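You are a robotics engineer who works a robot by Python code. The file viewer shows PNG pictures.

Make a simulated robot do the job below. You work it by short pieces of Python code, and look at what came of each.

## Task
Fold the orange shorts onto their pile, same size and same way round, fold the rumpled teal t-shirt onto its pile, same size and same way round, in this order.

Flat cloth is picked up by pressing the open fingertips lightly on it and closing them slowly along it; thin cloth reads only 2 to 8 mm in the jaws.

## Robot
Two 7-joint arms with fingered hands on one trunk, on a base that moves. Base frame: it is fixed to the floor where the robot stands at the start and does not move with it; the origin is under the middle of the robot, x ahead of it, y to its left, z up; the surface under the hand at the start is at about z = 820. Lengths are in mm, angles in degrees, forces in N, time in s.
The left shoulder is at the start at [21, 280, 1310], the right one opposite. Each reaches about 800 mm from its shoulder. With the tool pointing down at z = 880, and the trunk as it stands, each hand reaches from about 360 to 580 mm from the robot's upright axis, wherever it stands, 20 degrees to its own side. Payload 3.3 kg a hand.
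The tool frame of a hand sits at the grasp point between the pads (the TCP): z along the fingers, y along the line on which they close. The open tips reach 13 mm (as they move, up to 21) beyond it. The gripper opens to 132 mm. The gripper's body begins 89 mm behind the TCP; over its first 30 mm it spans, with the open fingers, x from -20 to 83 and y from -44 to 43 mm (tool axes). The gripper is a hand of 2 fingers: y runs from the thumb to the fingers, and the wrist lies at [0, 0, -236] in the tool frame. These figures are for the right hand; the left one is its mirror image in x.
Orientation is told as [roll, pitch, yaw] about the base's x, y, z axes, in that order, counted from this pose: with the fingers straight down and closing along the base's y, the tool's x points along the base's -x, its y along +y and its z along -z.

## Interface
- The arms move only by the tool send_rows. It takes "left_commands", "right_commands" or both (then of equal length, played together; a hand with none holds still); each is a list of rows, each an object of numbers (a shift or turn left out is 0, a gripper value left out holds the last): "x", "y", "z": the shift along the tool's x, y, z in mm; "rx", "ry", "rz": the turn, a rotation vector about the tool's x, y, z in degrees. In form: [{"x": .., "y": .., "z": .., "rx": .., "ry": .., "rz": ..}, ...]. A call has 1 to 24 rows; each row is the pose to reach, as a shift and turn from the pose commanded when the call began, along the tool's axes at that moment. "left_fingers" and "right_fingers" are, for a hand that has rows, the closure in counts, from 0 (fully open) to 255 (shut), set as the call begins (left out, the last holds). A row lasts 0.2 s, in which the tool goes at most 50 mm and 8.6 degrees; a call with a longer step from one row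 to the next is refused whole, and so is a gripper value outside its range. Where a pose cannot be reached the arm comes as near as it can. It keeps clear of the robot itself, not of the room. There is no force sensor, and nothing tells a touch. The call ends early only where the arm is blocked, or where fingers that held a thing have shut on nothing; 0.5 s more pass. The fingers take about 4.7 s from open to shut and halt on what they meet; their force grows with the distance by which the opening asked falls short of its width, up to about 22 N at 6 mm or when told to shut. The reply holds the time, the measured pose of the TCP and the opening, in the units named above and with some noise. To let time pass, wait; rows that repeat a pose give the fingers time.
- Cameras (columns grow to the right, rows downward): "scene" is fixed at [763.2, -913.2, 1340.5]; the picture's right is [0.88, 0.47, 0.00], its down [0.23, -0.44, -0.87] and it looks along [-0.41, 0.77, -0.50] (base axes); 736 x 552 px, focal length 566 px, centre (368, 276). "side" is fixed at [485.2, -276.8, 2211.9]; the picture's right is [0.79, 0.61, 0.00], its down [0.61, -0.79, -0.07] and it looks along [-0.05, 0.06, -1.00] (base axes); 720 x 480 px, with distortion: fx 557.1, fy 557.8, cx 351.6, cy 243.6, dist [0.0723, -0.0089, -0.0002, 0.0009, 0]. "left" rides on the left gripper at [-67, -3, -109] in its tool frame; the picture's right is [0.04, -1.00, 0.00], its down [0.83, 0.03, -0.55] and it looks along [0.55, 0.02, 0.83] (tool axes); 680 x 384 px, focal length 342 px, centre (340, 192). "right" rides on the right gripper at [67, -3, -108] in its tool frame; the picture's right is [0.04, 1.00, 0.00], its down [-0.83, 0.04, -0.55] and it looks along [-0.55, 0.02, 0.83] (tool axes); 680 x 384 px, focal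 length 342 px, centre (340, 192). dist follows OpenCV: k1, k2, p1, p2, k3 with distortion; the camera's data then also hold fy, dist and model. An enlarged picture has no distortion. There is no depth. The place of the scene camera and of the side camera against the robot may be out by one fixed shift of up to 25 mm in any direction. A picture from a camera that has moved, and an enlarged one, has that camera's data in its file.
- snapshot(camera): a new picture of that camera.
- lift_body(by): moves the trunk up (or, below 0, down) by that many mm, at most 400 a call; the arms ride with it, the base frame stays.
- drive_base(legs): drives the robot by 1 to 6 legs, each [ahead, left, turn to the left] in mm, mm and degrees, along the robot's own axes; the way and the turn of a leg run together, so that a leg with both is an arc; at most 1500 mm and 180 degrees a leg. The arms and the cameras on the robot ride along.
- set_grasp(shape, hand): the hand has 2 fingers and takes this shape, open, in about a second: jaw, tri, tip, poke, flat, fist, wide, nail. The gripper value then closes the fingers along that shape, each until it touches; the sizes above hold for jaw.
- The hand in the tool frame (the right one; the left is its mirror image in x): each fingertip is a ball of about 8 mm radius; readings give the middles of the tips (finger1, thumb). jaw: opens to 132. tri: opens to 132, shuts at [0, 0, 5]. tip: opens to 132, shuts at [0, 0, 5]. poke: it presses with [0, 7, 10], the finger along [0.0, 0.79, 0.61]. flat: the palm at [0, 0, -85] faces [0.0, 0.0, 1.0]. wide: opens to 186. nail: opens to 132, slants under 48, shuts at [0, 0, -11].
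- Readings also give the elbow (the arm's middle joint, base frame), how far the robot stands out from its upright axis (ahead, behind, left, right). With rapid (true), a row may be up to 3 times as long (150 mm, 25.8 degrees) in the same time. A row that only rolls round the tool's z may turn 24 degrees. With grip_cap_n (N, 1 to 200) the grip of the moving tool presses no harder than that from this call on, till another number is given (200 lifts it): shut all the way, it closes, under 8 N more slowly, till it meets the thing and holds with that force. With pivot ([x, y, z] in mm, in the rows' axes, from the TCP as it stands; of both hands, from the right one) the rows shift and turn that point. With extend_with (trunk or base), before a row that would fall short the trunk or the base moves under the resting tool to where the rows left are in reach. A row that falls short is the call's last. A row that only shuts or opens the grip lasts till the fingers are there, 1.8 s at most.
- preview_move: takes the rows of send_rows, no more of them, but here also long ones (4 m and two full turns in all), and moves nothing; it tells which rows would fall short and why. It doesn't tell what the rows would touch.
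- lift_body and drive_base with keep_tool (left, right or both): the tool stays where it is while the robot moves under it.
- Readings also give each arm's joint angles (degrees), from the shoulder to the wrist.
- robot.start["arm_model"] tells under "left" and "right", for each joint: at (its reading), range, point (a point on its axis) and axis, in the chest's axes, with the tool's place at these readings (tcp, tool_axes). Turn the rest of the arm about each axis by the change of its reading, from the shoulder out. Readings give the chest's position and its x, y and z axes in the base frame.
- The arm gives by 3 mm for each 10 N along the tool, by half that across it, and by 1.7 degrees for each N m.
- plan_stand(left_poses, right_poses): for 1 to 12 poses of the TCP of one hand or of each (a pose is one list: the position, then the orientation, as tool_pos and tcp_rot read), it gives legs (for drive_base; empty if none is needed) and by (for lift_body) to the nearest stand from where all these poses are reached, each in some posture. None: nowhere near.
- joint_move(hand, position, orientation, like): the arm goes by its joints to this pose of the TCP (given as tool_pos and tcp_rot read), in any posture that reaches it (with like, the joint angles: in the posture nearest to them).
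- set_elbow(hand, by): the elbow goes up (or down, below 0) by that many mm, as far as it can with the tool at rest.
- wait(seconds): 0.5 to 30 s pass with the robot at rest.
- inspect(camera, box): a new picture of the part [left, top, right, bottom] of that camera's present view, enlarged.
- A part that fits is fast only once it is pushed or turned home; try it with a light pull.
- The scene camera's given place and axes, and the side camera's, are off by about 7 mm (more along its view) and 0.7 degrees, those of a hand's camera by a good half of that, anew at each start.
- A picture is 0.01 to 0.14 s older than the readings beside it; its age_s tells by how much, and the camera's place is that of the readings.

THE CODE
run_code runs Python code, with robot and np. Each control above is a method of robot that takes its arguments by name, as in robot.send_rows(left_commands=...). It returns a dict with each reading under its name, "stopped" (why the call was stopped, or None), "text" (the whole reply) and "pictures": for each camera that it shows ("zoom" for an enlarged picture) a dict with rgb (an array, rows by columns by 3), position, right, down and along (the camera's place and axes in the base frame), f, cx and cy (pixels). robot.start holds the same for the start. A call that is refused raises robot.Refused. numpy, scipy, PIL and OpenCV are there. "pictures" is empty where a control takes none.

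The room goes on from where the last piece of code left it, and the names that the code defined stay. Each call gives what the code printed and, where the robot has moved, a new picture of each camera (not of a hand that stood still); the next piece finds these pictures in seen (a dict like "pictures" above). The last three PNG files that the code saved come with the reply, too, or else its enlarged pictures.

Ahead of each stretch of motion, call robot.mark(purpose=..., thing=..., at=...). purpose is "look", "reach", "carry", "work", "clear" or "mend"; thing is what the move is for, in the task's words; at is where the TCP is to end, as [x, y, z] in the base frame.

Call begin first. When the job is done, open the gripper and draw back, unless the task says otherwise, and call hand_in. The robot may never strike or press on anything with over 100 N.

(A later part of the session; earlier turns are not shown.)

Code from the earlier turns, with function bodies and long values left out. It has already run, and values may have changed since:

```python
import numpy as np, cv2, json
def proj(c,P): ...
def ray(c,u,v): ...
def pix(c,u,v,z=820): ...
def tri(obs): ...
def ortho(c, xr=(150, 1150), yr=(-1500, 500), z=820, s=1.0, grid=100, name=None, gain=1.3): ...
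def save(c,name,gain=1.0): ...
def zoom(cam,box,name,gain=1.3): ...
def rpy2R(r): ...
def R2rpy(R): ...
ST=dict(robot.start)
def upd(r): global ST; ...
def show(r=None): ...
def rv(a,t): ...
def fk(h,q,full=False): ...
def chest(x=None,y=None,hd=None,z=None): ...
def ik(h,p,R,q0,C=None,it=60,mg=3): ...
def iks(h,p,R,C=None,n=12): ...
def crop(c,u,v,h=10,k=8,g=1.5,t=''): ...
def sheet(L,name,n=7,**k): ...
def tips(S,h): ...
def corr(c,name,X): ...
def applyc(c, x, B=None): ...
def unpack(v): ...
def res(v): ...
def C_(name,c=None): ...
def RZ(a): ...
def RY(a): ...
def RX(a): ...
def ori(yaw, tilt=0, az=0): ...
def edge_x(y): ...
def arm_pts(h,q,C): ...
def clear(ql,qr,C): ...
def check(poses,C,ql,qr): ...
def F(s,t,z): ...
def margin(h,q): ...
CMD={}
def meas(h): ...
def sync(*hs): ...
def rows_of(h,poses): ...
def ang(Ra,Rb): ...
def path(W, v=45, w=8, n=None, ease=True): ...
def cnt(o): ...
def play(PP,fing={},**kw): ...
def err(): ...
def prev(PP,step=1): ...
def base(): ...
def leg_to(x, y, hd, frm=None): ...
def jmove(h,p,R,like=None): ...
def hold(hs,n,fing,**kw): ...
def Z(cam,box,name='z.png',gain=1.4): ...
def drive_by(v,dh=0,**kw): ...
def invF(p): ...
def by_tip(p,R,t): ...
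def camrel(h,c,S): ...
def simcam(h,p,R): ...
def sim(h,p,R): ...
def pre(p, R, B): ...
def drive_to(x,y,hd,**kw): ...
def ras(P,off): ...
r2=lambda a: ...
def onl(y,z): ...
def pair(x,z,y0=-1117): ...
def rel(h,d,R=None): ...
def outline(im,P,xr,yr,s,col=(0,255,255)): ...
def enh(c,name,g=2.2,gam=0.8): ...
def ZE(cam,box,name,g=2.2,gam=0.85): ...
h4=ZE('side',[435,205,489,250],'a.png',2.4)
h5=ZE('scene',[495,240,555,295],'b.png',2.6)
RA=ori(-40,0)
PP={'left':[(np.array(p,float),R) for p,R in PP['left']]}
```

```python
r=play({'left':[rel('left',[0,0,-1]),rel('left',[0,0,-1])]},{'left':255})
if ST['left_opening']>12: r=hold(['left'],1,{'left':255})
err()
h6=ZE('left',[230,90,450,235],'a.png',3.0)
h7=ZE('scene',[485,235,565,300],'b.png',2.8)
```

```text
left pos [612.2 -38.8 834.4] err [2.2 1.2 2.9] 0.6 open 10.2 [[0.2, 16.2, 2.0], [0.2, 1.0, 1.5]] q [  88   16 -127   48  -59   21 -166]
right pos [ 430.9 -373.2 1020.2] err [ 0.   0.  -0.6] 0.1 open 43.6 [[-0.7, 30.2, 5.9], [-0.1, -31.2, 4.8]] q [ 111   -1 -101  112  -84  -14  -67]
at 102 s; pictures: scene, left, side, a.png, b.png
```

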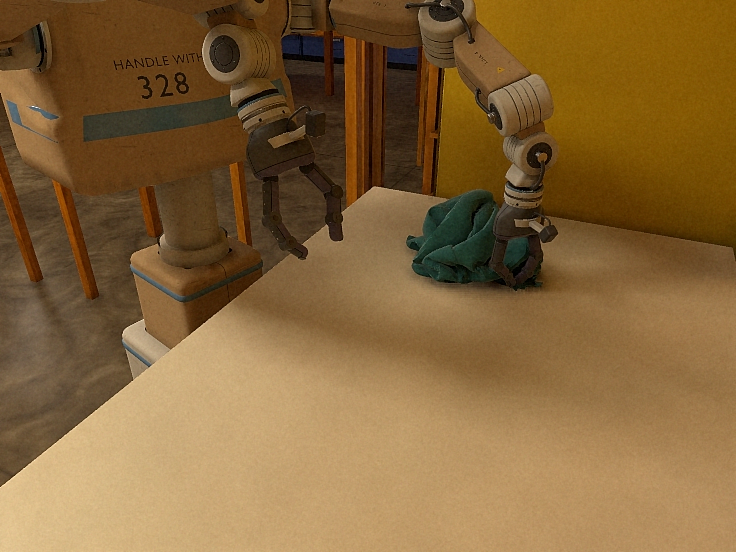

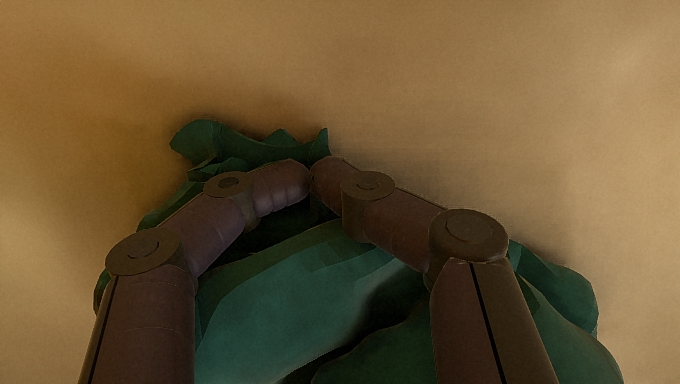

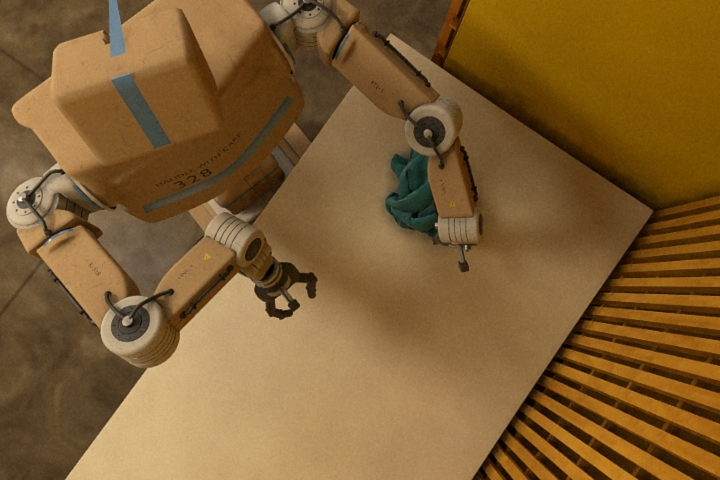

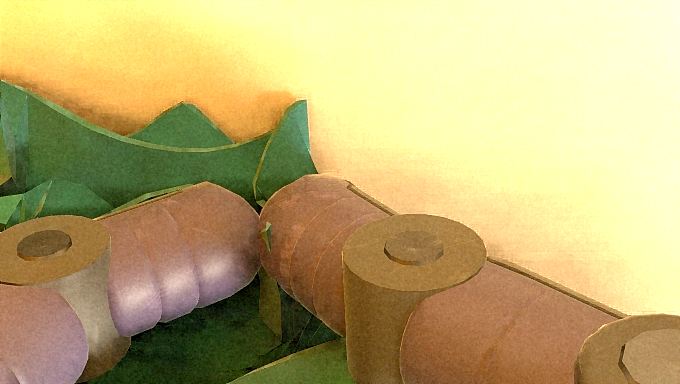

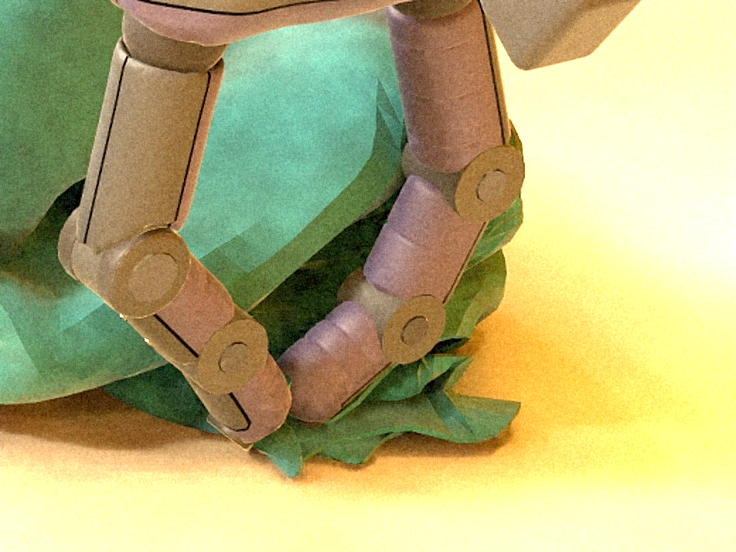

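```python
robot.mark(purpose='work',thing='teal t-shirt',at=[560,-100,1550])
PP=path({'left':[((612,-42,870),RA),((610,-55,960),ori(-30,12,-20))]},v=22)
r=play(PP); err()
h7=ZE('scene',[400,130,620,300],'b.png',2.4)
```

```text
left pos [610.1 -55.2 958.9] err [ 0.1 -0.2 -1.1] 0.3 open 8.2 [[0.0, 14.8, 2.2], [-0.6, -0.1, 2.1]] q [ 105   32 -114   83  -66    5 -144]
right pos [ 431.1 -372.9 1020.1] err [ 0.2  0.3 -0.7] 0.1 open 43.6 [[-0.7, 30.2, 5.9], [-0.1, -31.2, 4.8]] q [ 111   -1 -101  113  -84  -14  -67]
at 106 s; pictures: scene, left, side, b.png
```

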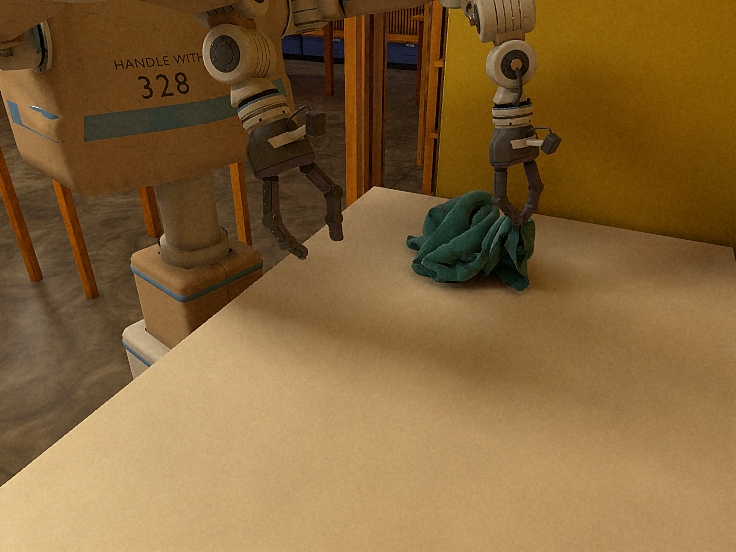

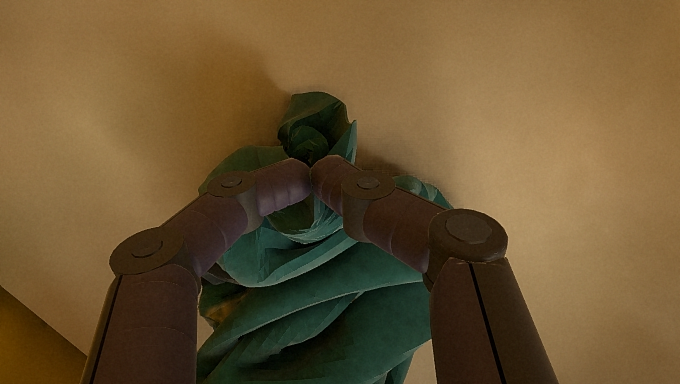

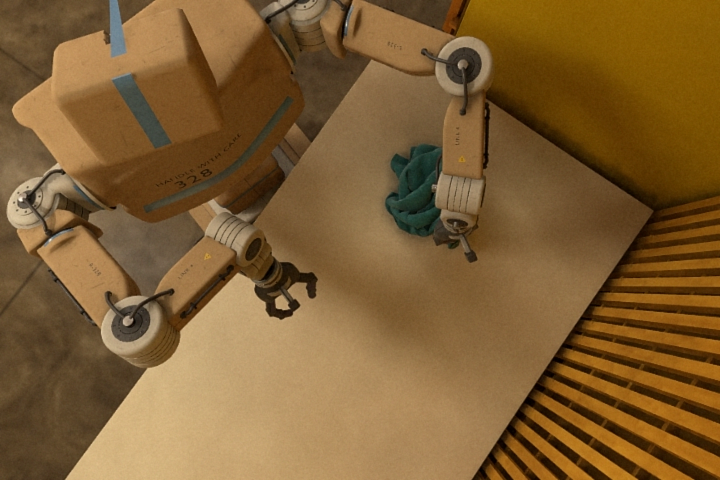

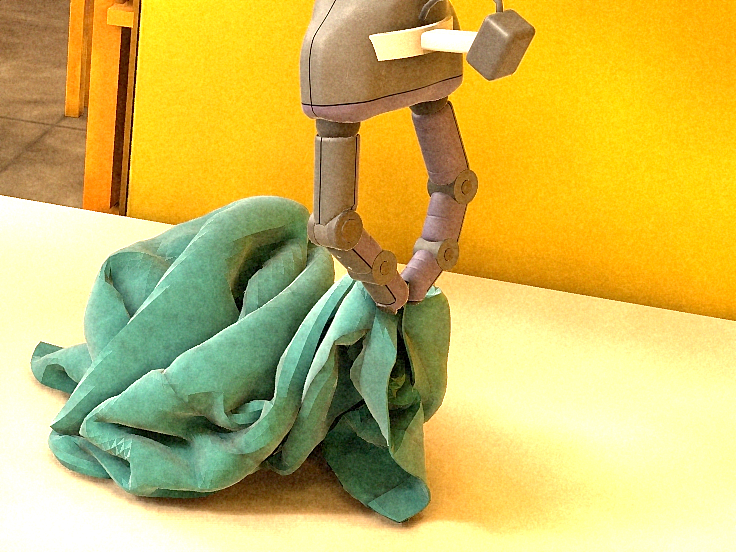

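```python
print(ST['left_elbow'])
PP=path({'left':[((620,-110,1130),ori(-25,32,-22)),((630,-170,1330),ori(-22,52,-22))]},v=35)
r=prev(PP)
if 'every row' in r['text']:
    r=play(PP); err(); print(ST['left_elbow'])
```

```text
[421.0, 119.0, 1304.0]
every row is in reach
left fingertips at the last pose, as now bent (base frame): [[637.0, -157.0, 1328.0], [632.0, -171.0, 1328.0]]
left pos [ 630.3 -170.8 1328.9] err [ 0.3 -0.8 -1.1] 0.1 open 7.9 [[0.0, 14.8, 2.2], [-0.1, 1.3, 1.2]] q [ 142   24 -103   89  -71    2 -120]
right pos [ 431.1 -373.1 1020. ] err [ 0.2  0.1 -0.8] 0.1 open 43.6 [[-0.7, 30.2, 5.9], [-0.1, -31.2, 4.8]] q [ 111   -1 -101  112  -84  -14  -67]
[337.0, 101.0, 1462.0]
at 112 s; pictures: scene, left, side
```

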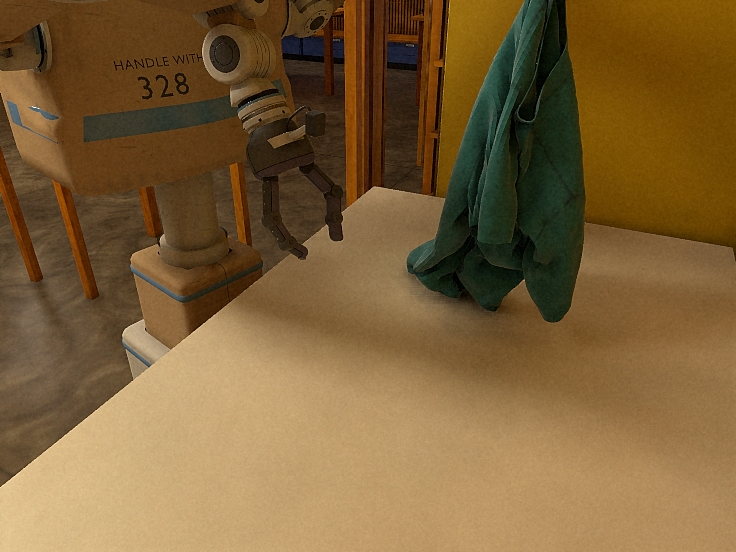

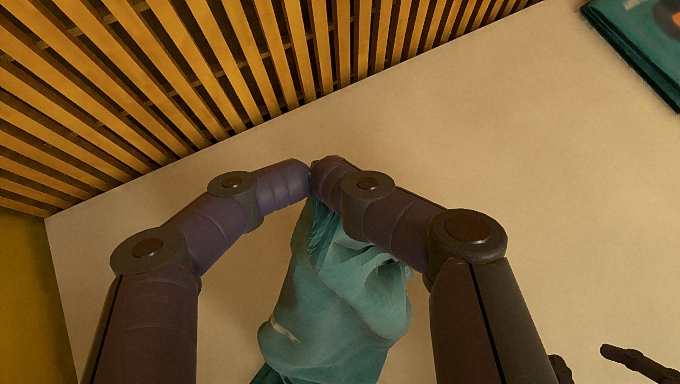

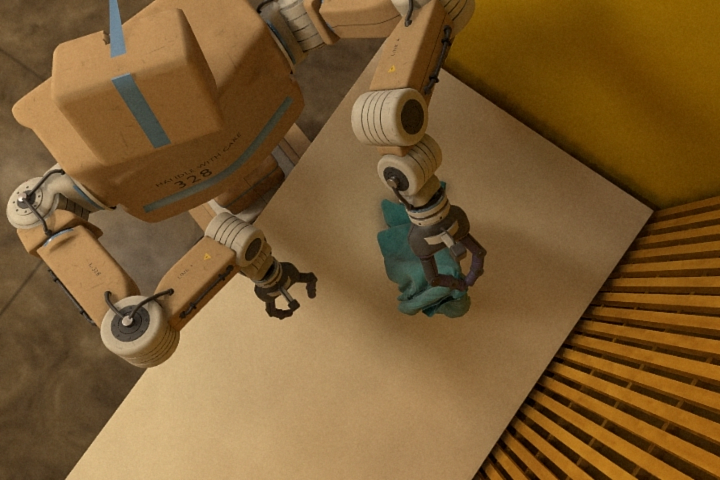

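```python
g1=ZE('scene',[440,0,620,170],'a.png',2.8)
g2=ZE('scene',[390,120,620,330],'b.png',2.8)
g3=ZE('left',[230,130,450,384],'c.png',2.4)
```

```text
at 114 s; pictures: a.png, b.png, c.png
```

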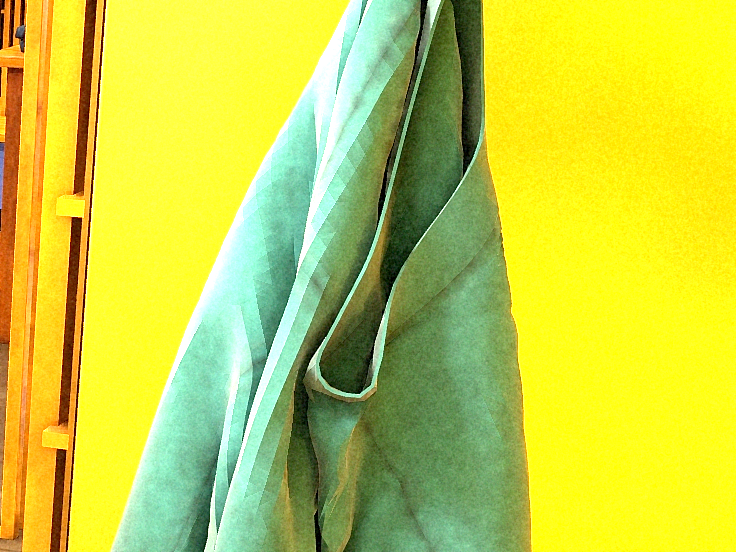

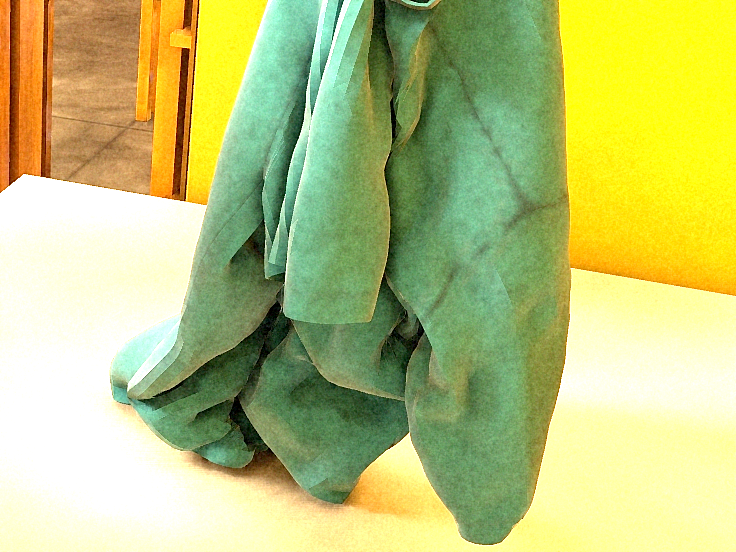

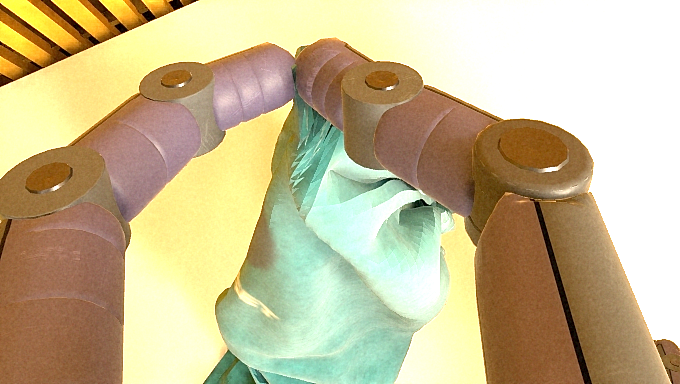

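```python
g4=ZE('side',[375,225,495,330],'a.png',2.6)
def epi(c1,u,v,c2,zs):
    return [(z,pix(c1,u,v,z).tolist(),np.round(proj(c2,pix(c1,u,v,z))).tolist()) for z in zs]
for n,c,u,v,zs in(('J',g2,525,212,(980,1000,1020,1040)),('tipB',g2,490,540,(830,860,890,920)),('neckB',g1,345,397,(1130,1140,1150,1160)),('cuffA',g2,330,320,(920,940,960,980,1000))):
    print(n); [print('  ',e) for e in epi(c,u,v,g4,zs)]
g5=ZE('left',[280,200,440,340],'b.png',2.0)
```

```text
J
   (980, [672.8, 3.9, 980.0], [626.0, 39.0])
   (1000, [678.6, -47.4, 1000.0], [581.0, 128.0])
   (1020, [684.5, -98.8, 1020.0], [535.0, 221.0])
   (1040, [690.3, -150.1, 1040.0], [487.0, 318.0])
tipB
   (830, [704.7, -138.0, 830.0], [445.0, 310.0])
   (860, [709.0, -183.8, 860.0], [409.0, 385.0])
   (890, [713.3, -229.7, 890.0], [371.0, 465.0])
   (920, [717.6, -275.5, 920.0], [331.0, 548.0])
neckB
   (1130, [613.2, -120.7, 1130.0], [424.0, 153.0])
   (1140, [621.1, -158.9, 1140.0], [388.0, 236.0])
   (1150, [629.0, -197.2, 1150.0], [351.0, 321.0])
   (1160, [636.9, -235.4, 1160.0], [313.0, 408.0])
cuffA
   (920, [579.7, -78.9, 920.0], [349.0, 67.0])
   (940, [589.1, -118.9, 940.0], [321.0, 139.0])
   (960, [598.6, -158.9, 960.0], [293.0, 213.0])
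   (980, [608.1, -198.9, 980.0], [263.0, 291.0])
   (1000, [617.6, -238.9, 1000.0], [232.0, 371.0])
at 114 s; pictures: a.png, b.png
```

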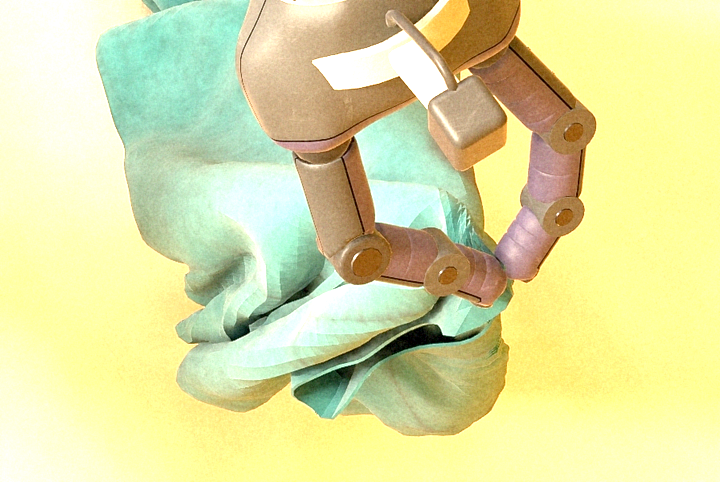

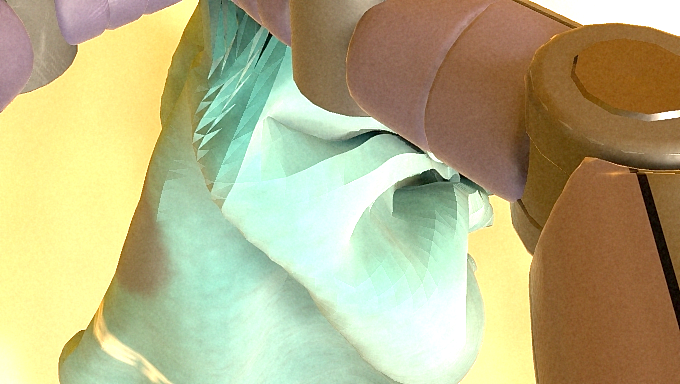

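```python
r=upd(robot.lift_body(by=225)); sync(); err()
def rotz(h,a,p): return (np.array(p,float),RZ(a)@CMD[h][1])
Rp=ori(55,62,55)
PP=path({'left':[rotz('left',-68,(545,-190,1560))],'right':[((440,-390,1290),ori(100,45,20))]},w=5.5)
r=prev(PP)
```

```text
left pos [ 630.7 -170.5 1553.3] err [0. 0. 0.] 0.0 open 7.9 [[0.0, 14.8, 2.2], [-0.1, 1.3, 1.2]] q [ 133   25  -90   86  -81   -4 -125]
right pos [ 431.2 -373.1 1244.4] err [0. 0. 0.] 0.0 open 43.6 [[-0.7, 30.2, 5.9], [-0.1, -31.2, 4.8]] q [ 110    0 -101  112  -84  -14  -68]
every row is in reach
left fingertips at the last pose, as now bent (base frame): [[559.0, -192.0, 1559.0], [545.0, -192.0, 1559.0]]
right fingertips at the last pose, as now bent (base frame): [[422.0, -390.0, 1266.0], [465.0, -386.0, 1309.0]]
at 118 s; pictures: scene, right, left, side
```

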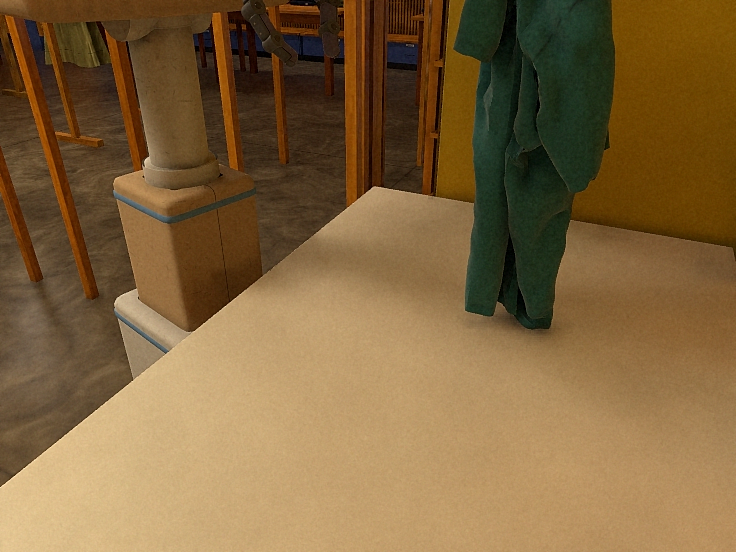

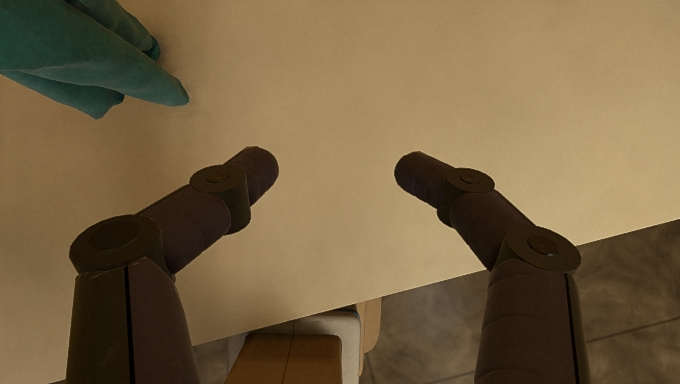

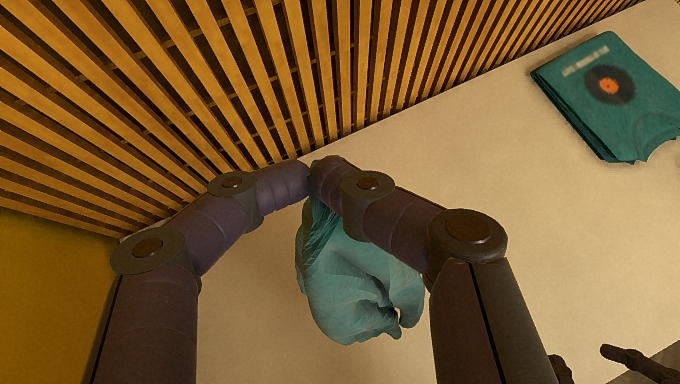

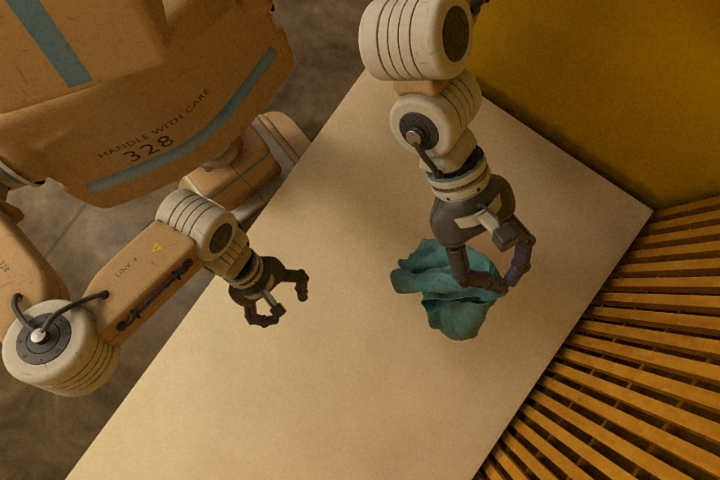

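```python
robot.mark(purpose='reach',thing='teal t-shirt',at=[549,-265,1285])
Rp=ori(55,62,55)
PP=path({'left':[rotz('left',-68,(560,-190,1560))],'right':[((475,-385,1335),Rp)]},w=7)
r=prev(PP)
if 'every row' in r['text']:
    r=play(PP,{'right':cnt(40)}); err()
```

```text
every row is in reach
left fingertips at the last pose, as now bent (base frame): [[574.0, -192.0, 1559.0], [560.0, -192.0, 1559.0]]
right fingertips at the last pose, as now bent (base frame): [[453.0, -363.0, 1334.0], [502.0, -399.0, 1334.0]]
left pos [ 559.6 -190.3 1560.5] err [-0.4 -0.3  0.5] 0.1 open 7.6 [[-0.4, 15.1, 3.0], [-0.1, 1.3, 1.2]] q [ 140   34 -120   73  -32   61 -173]
right pos [ 474.9 -384.8 1335.6] err [-0.1  0.2  0.6] 0.3 open 39.6 [[0.1, 28.0, 5.9], [-0.7, -27.7, 3.7]] q [ 83  48 -79 113 -35   3  -4]
at 126 s; pictures: scene, right, left, side
```

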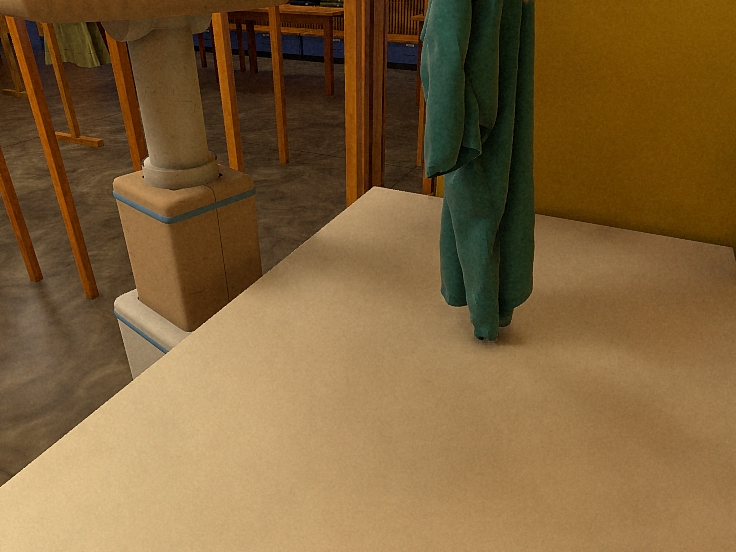

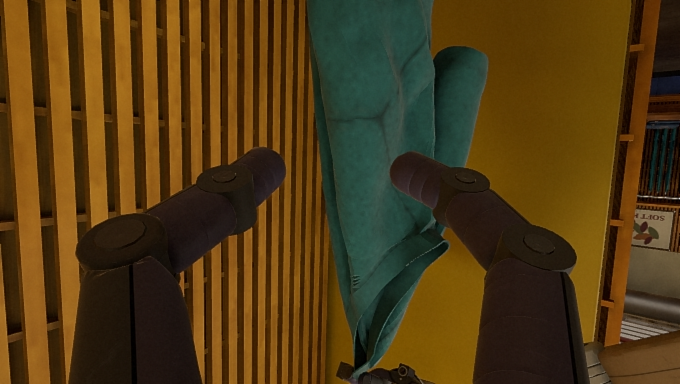

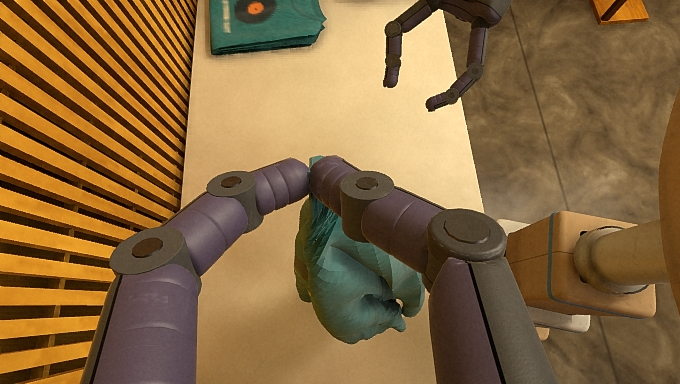

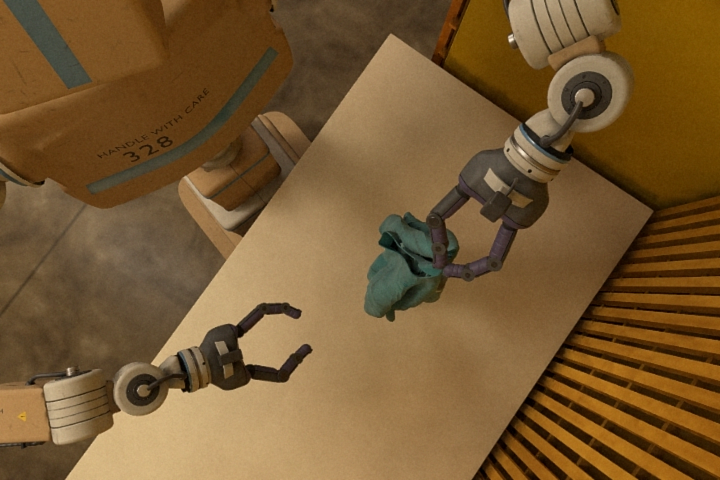

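```python
g1=ZE('right',[270,40,500,260],'a.png',2.6)
g2=ZE('side',[345,205,475,335],'b.png',2.6)
g3=ZE('scene',[400,0,560,130],'c.png',2.8)
c=C_('right'); d=ray(c,382,118)
for t in(200,220,240,260,280):
    p=c['position']+t*d; print(t,np.round(p),np.round(proj(g2,p)),np.round(proj(g3,p)))
```

```text
200 [ 494. -312. 1306.] [ 89. 359.] [-20. -76.]
220 [ 503. -294. 1304.] [130. 339.] [ 42. -68.]
240 [ 512. -277. 1301.] [172. 319.] [103. -60.]
260 [ 522. -259. 1299.] [213. 300.] [161. -52.]
280 [ 531. -241. 1297.] [253. 281.] [217. -45.]
at 126 s; pictures: a.png, b.png, c.png
```

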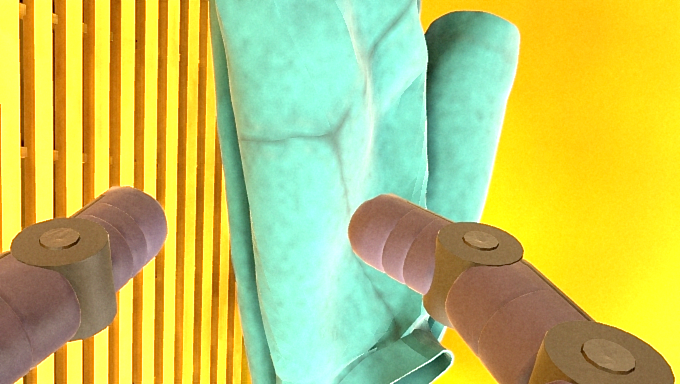

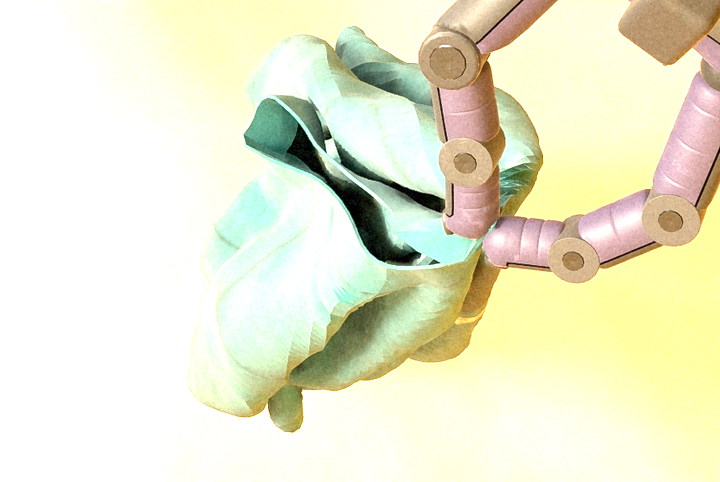

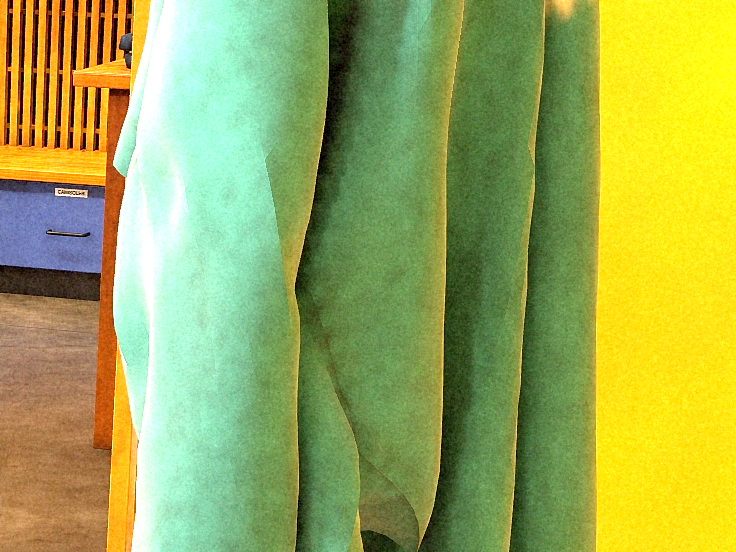

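```python
J=tri([(g1,335,138),(g2,218,305)]); print(J)
S=tri([(g1,346,190),(g2,232,278)]); print(S)
Rp=ori(50,65,50); zt=Rp[:,2]; yt=Rp[:,1]; print(zt,yt)
Pg=np.array([526,-256,1316.])
PP=path({'right':[(Pg-50*zt,Rp),(Pg+16*zt,Rp)]},v=22)
r=prev(PP)
if 'every row' in r['text']:
    r=play(PP,{'right':cnt(48)}); err()
    g2=ZE('side',[330,215,460,345],'b.png',2.4)
```

```text
(array([ 523.3, -258.5, 1299.7]), [array([-3.6, -0. ]), array([-1.5, -3.2])])
(array([ 521.4, -246.6, 1321.2]), [array([-0.8, -0. ]), array([-0.4, -0.8])])
[ 0.58256342  0.69427204 -0.42261826] [-7.66044443e-01  6.42787610e-01  3.08899929e-18]
every row is in reach
right fingertips at the last pose, as now bent (base frame): [[517.0, -222.0, 1308.0], [559.0, -260.0, 1309.0]]
left pos [ 560.  -188.9 1560.3] err [0.  1.1 0.3] 0.1 open 7.6 [[-0.4, 15.1, 3.0], [-0.1, 1.3, 1.2]] q [ 140   34 -120   73  -32   61 -173]
right pos [ 535.  -244.8 1310.5] err [-0.3  0.1  1.3] 0.1 open 48.5 [[0.3, 32.1, 5.1], [-0.1, -33.2, 4.9]] q [ 78  21 -81 100 -30 -17  -3]
at 129 s; pictures: scene, right, side, b.png
```

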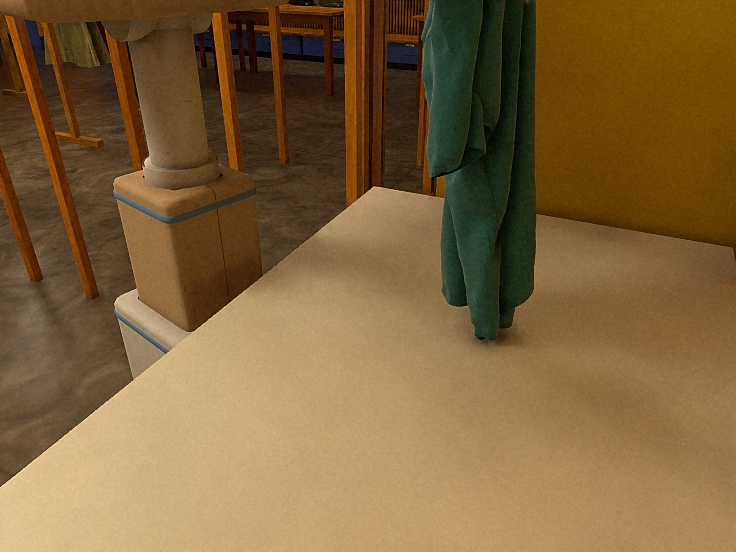

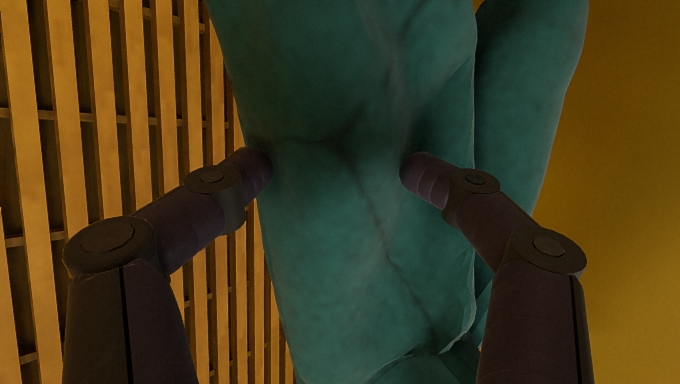

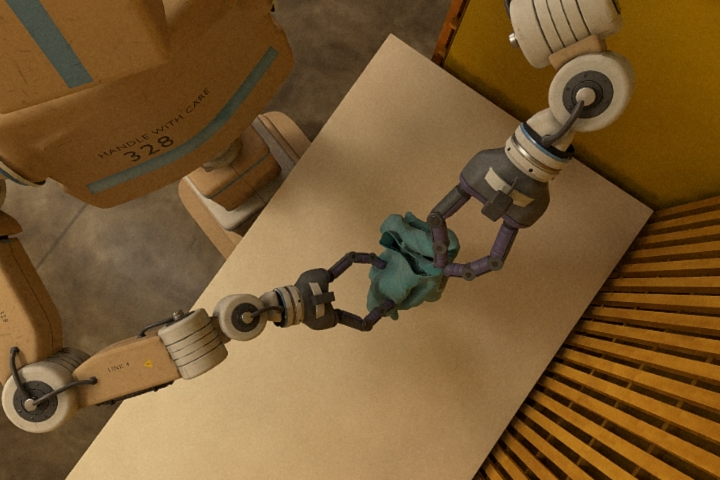

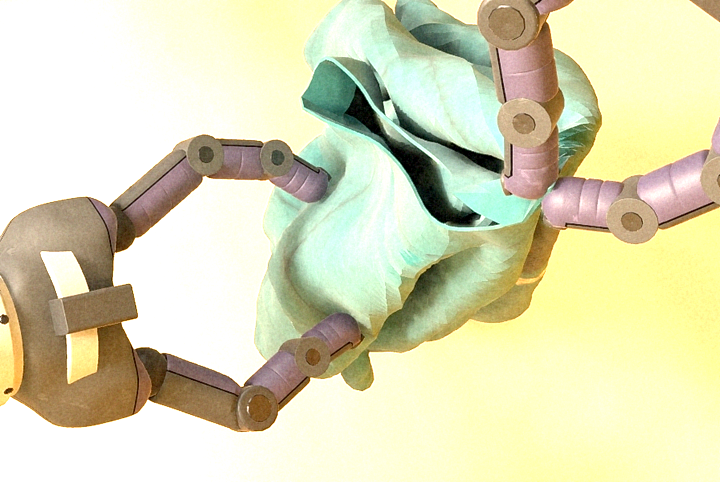

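```python
p0=CMD['right'][0]
PP={'right':[(p0+zt*d+yt*min(d,4),Rp) for d in(3,6,9,12,14,15,15,15,15,15,15)]}
r=play(PP,{'right':255}); err()
g2=ZE('side',[330,215,460,345],'b.png',2.4)
g1=ZE('right',[220,60,460,280],'a.png',2.8)
```

```text
left pos [ 560.  -188.9 1560.3] err [0.  1.1 0.3] 0.1 open 7.6 [[-0.4, 15.1, 3.0], [-0.1, 1.3, 1.2]] q [ 140   34 -120   73  -32   61 -173]
right pos [ 540.3 -231.6 1304.5] err [-0.7  0.3  1.6] 0.1 open 0.0 [[0.4, 7.0, 6.2], [-0.2, -9.7, 5.6]] q [ 78  18 -82  97 -29 -18  -4]
at 132 s; pictures: scene, right, side, b.png, a.png
```

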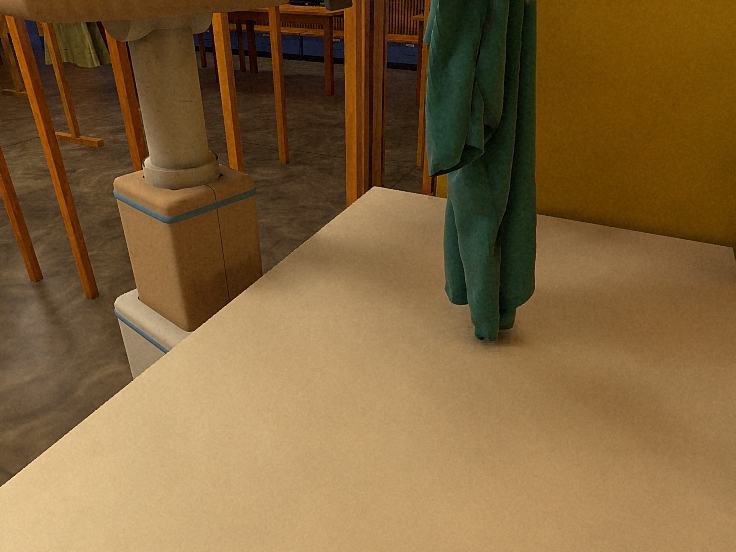

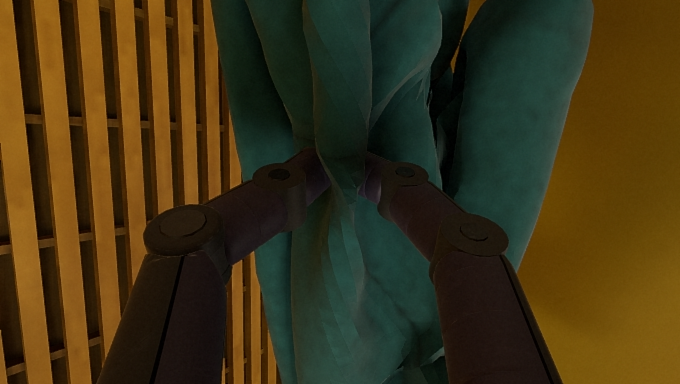

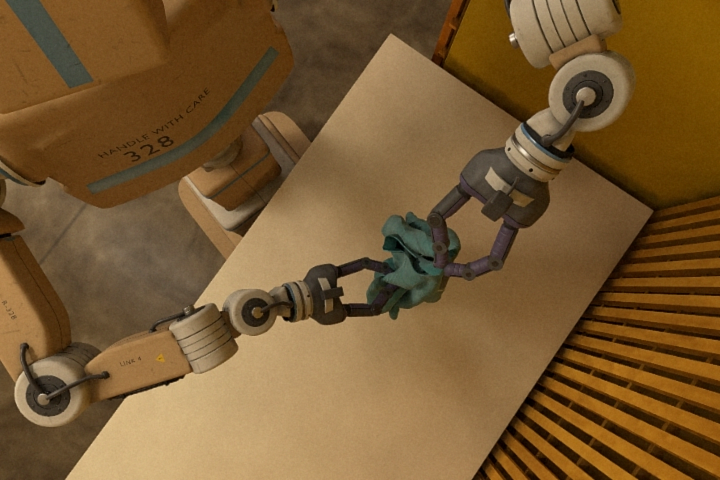

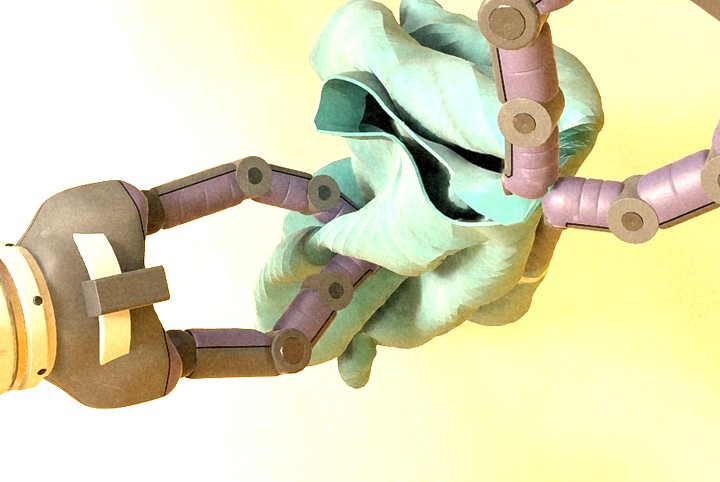

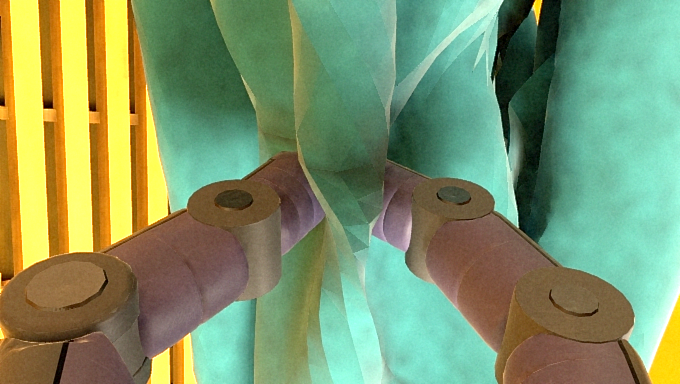

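```python
robot.mark(purpose='work',thing='teal t-shirt',at=[560,-430,1565])
pL=CMD['left'][0]
Rr=ori(50,52,50)
Wr=[((535,-310,1345),Rp),((540,-385,1430),ori(50,60,50)),((550,-425,1565),Rr)]
Wl=[rotz('left',a,(560,-190,1560)) for a in(3,8,14)]
PP=path({'left':Wl,'right':Wr},v=32)
print([round(np.linalg.norm(a[0]-b[0])) for a,b in zip(PP['left'],PP['right'])])
r=prev(PP)
if 'every row' in r['text']:
    r=play(PP); err()
```

```text
[257, 250, 247, 241, 235, 233, 235, 228, 225, 226, 231, 235]
every row is in reach
left fingertips at the last pose, as now bent (base frame): [[574.0, -189.0, 1559.0], [561.0, -191.0, 1559.0]]
right fingertips at the last pose, as now bent (base frame): [[547.0, -416.0, 1562.0], [559.0, -427.0, 1563.0]]
left pos [ 559.3 -189.8 1560.3] err [-0.7  0.2  0.3] 0.2 open 7.6 [[-0.4, 15.1, 3.0], [-0.1, 1.3, 1.2]] q [ 146   38 -121   87  -31   45 -158]
right pos [ 548.9 -425.  1566.9] err [-1.1  0.   1.9] 0.3 open 0.0 [[0.4, 7.0, 6.2], [-0.2, -9.7, 5.6]] q [124  21 -83  56 -70  35  -8]
at 136 s; pictures: scene, right, left, side
```

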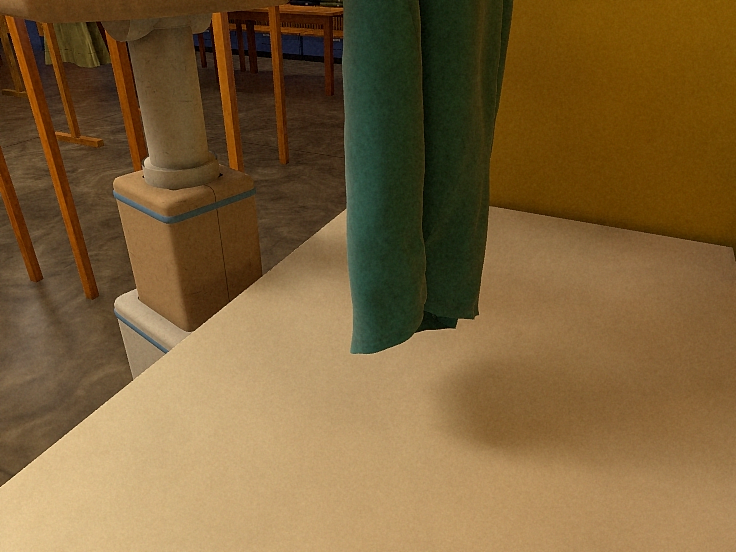

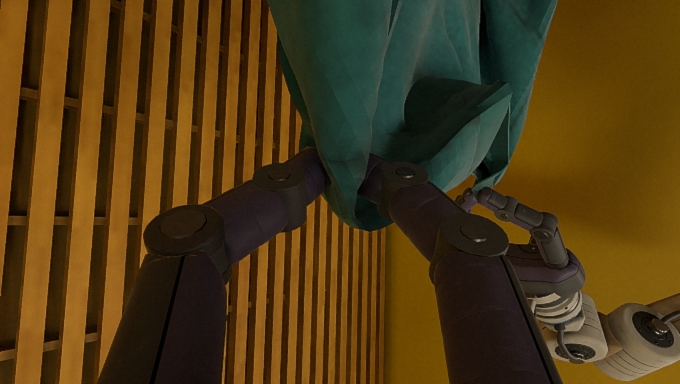

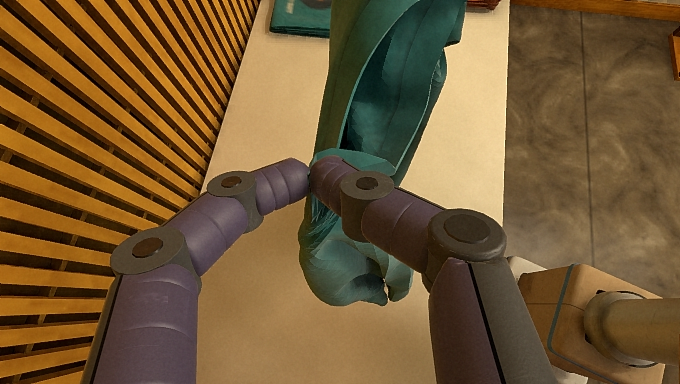

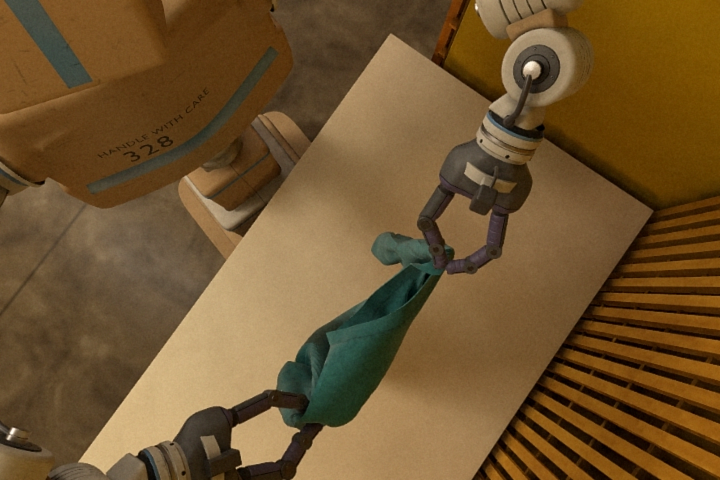

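```python
Rl2=ori(-50,60,-55)
PP=path({'left':[((560,-215,1520),ori(-65,54,-68)),((555,-275,1440),Rl2)],'right':[((555,-405,1610),ori(50,58,50)),((560,-385,1635),ori(50,62,50))]},v=28)
print([round(np.linalg.norm(a[0]-b[0])) for a,b in zip(PP['left'],PP['right'])])
r=prev(PP)
if 'every row' in r['text']:
    r=play(PP); err()
    g2=ZE('side',[250,200,480,440],'b.png',2.4)
    g3=ZE('scene',[330,0,560,200],'c.png',2.8)
```

```text
[225, 213, 207, 206, 209, 218, 224]
every row is in reach
left fingertips at the last pose, as now bent (base frame): [[568.0, -268.0, 1438.0], [556.0, -276.0, 1440.0]]
right fingertips at the last pose, as now bent (base frame): [[557.0, -375.0, 1633.0], [569.0, -386.0, 1634.0]]
left pos [ 554.  -275.6 1440.8] err [-1.  -0.6  0.8] 0.3 open 7.6 [[-0.4, 15.1, 3.0], [-0.1, 1.3, 1.2]] q [ 132   32 -117  116  -29  -12 -129]
right pos [ 558.5 -385.  1636.4] err [-1.5  0.   1.4] 0.2 open 0.0 [[0.4, 7.0, 6.2], [-0.2, -9.7, 5.6]] q [126  18 -77  51 -65  33  -3]
at 141 s; pictures: scene, right, left, side, b.png, c.png
```

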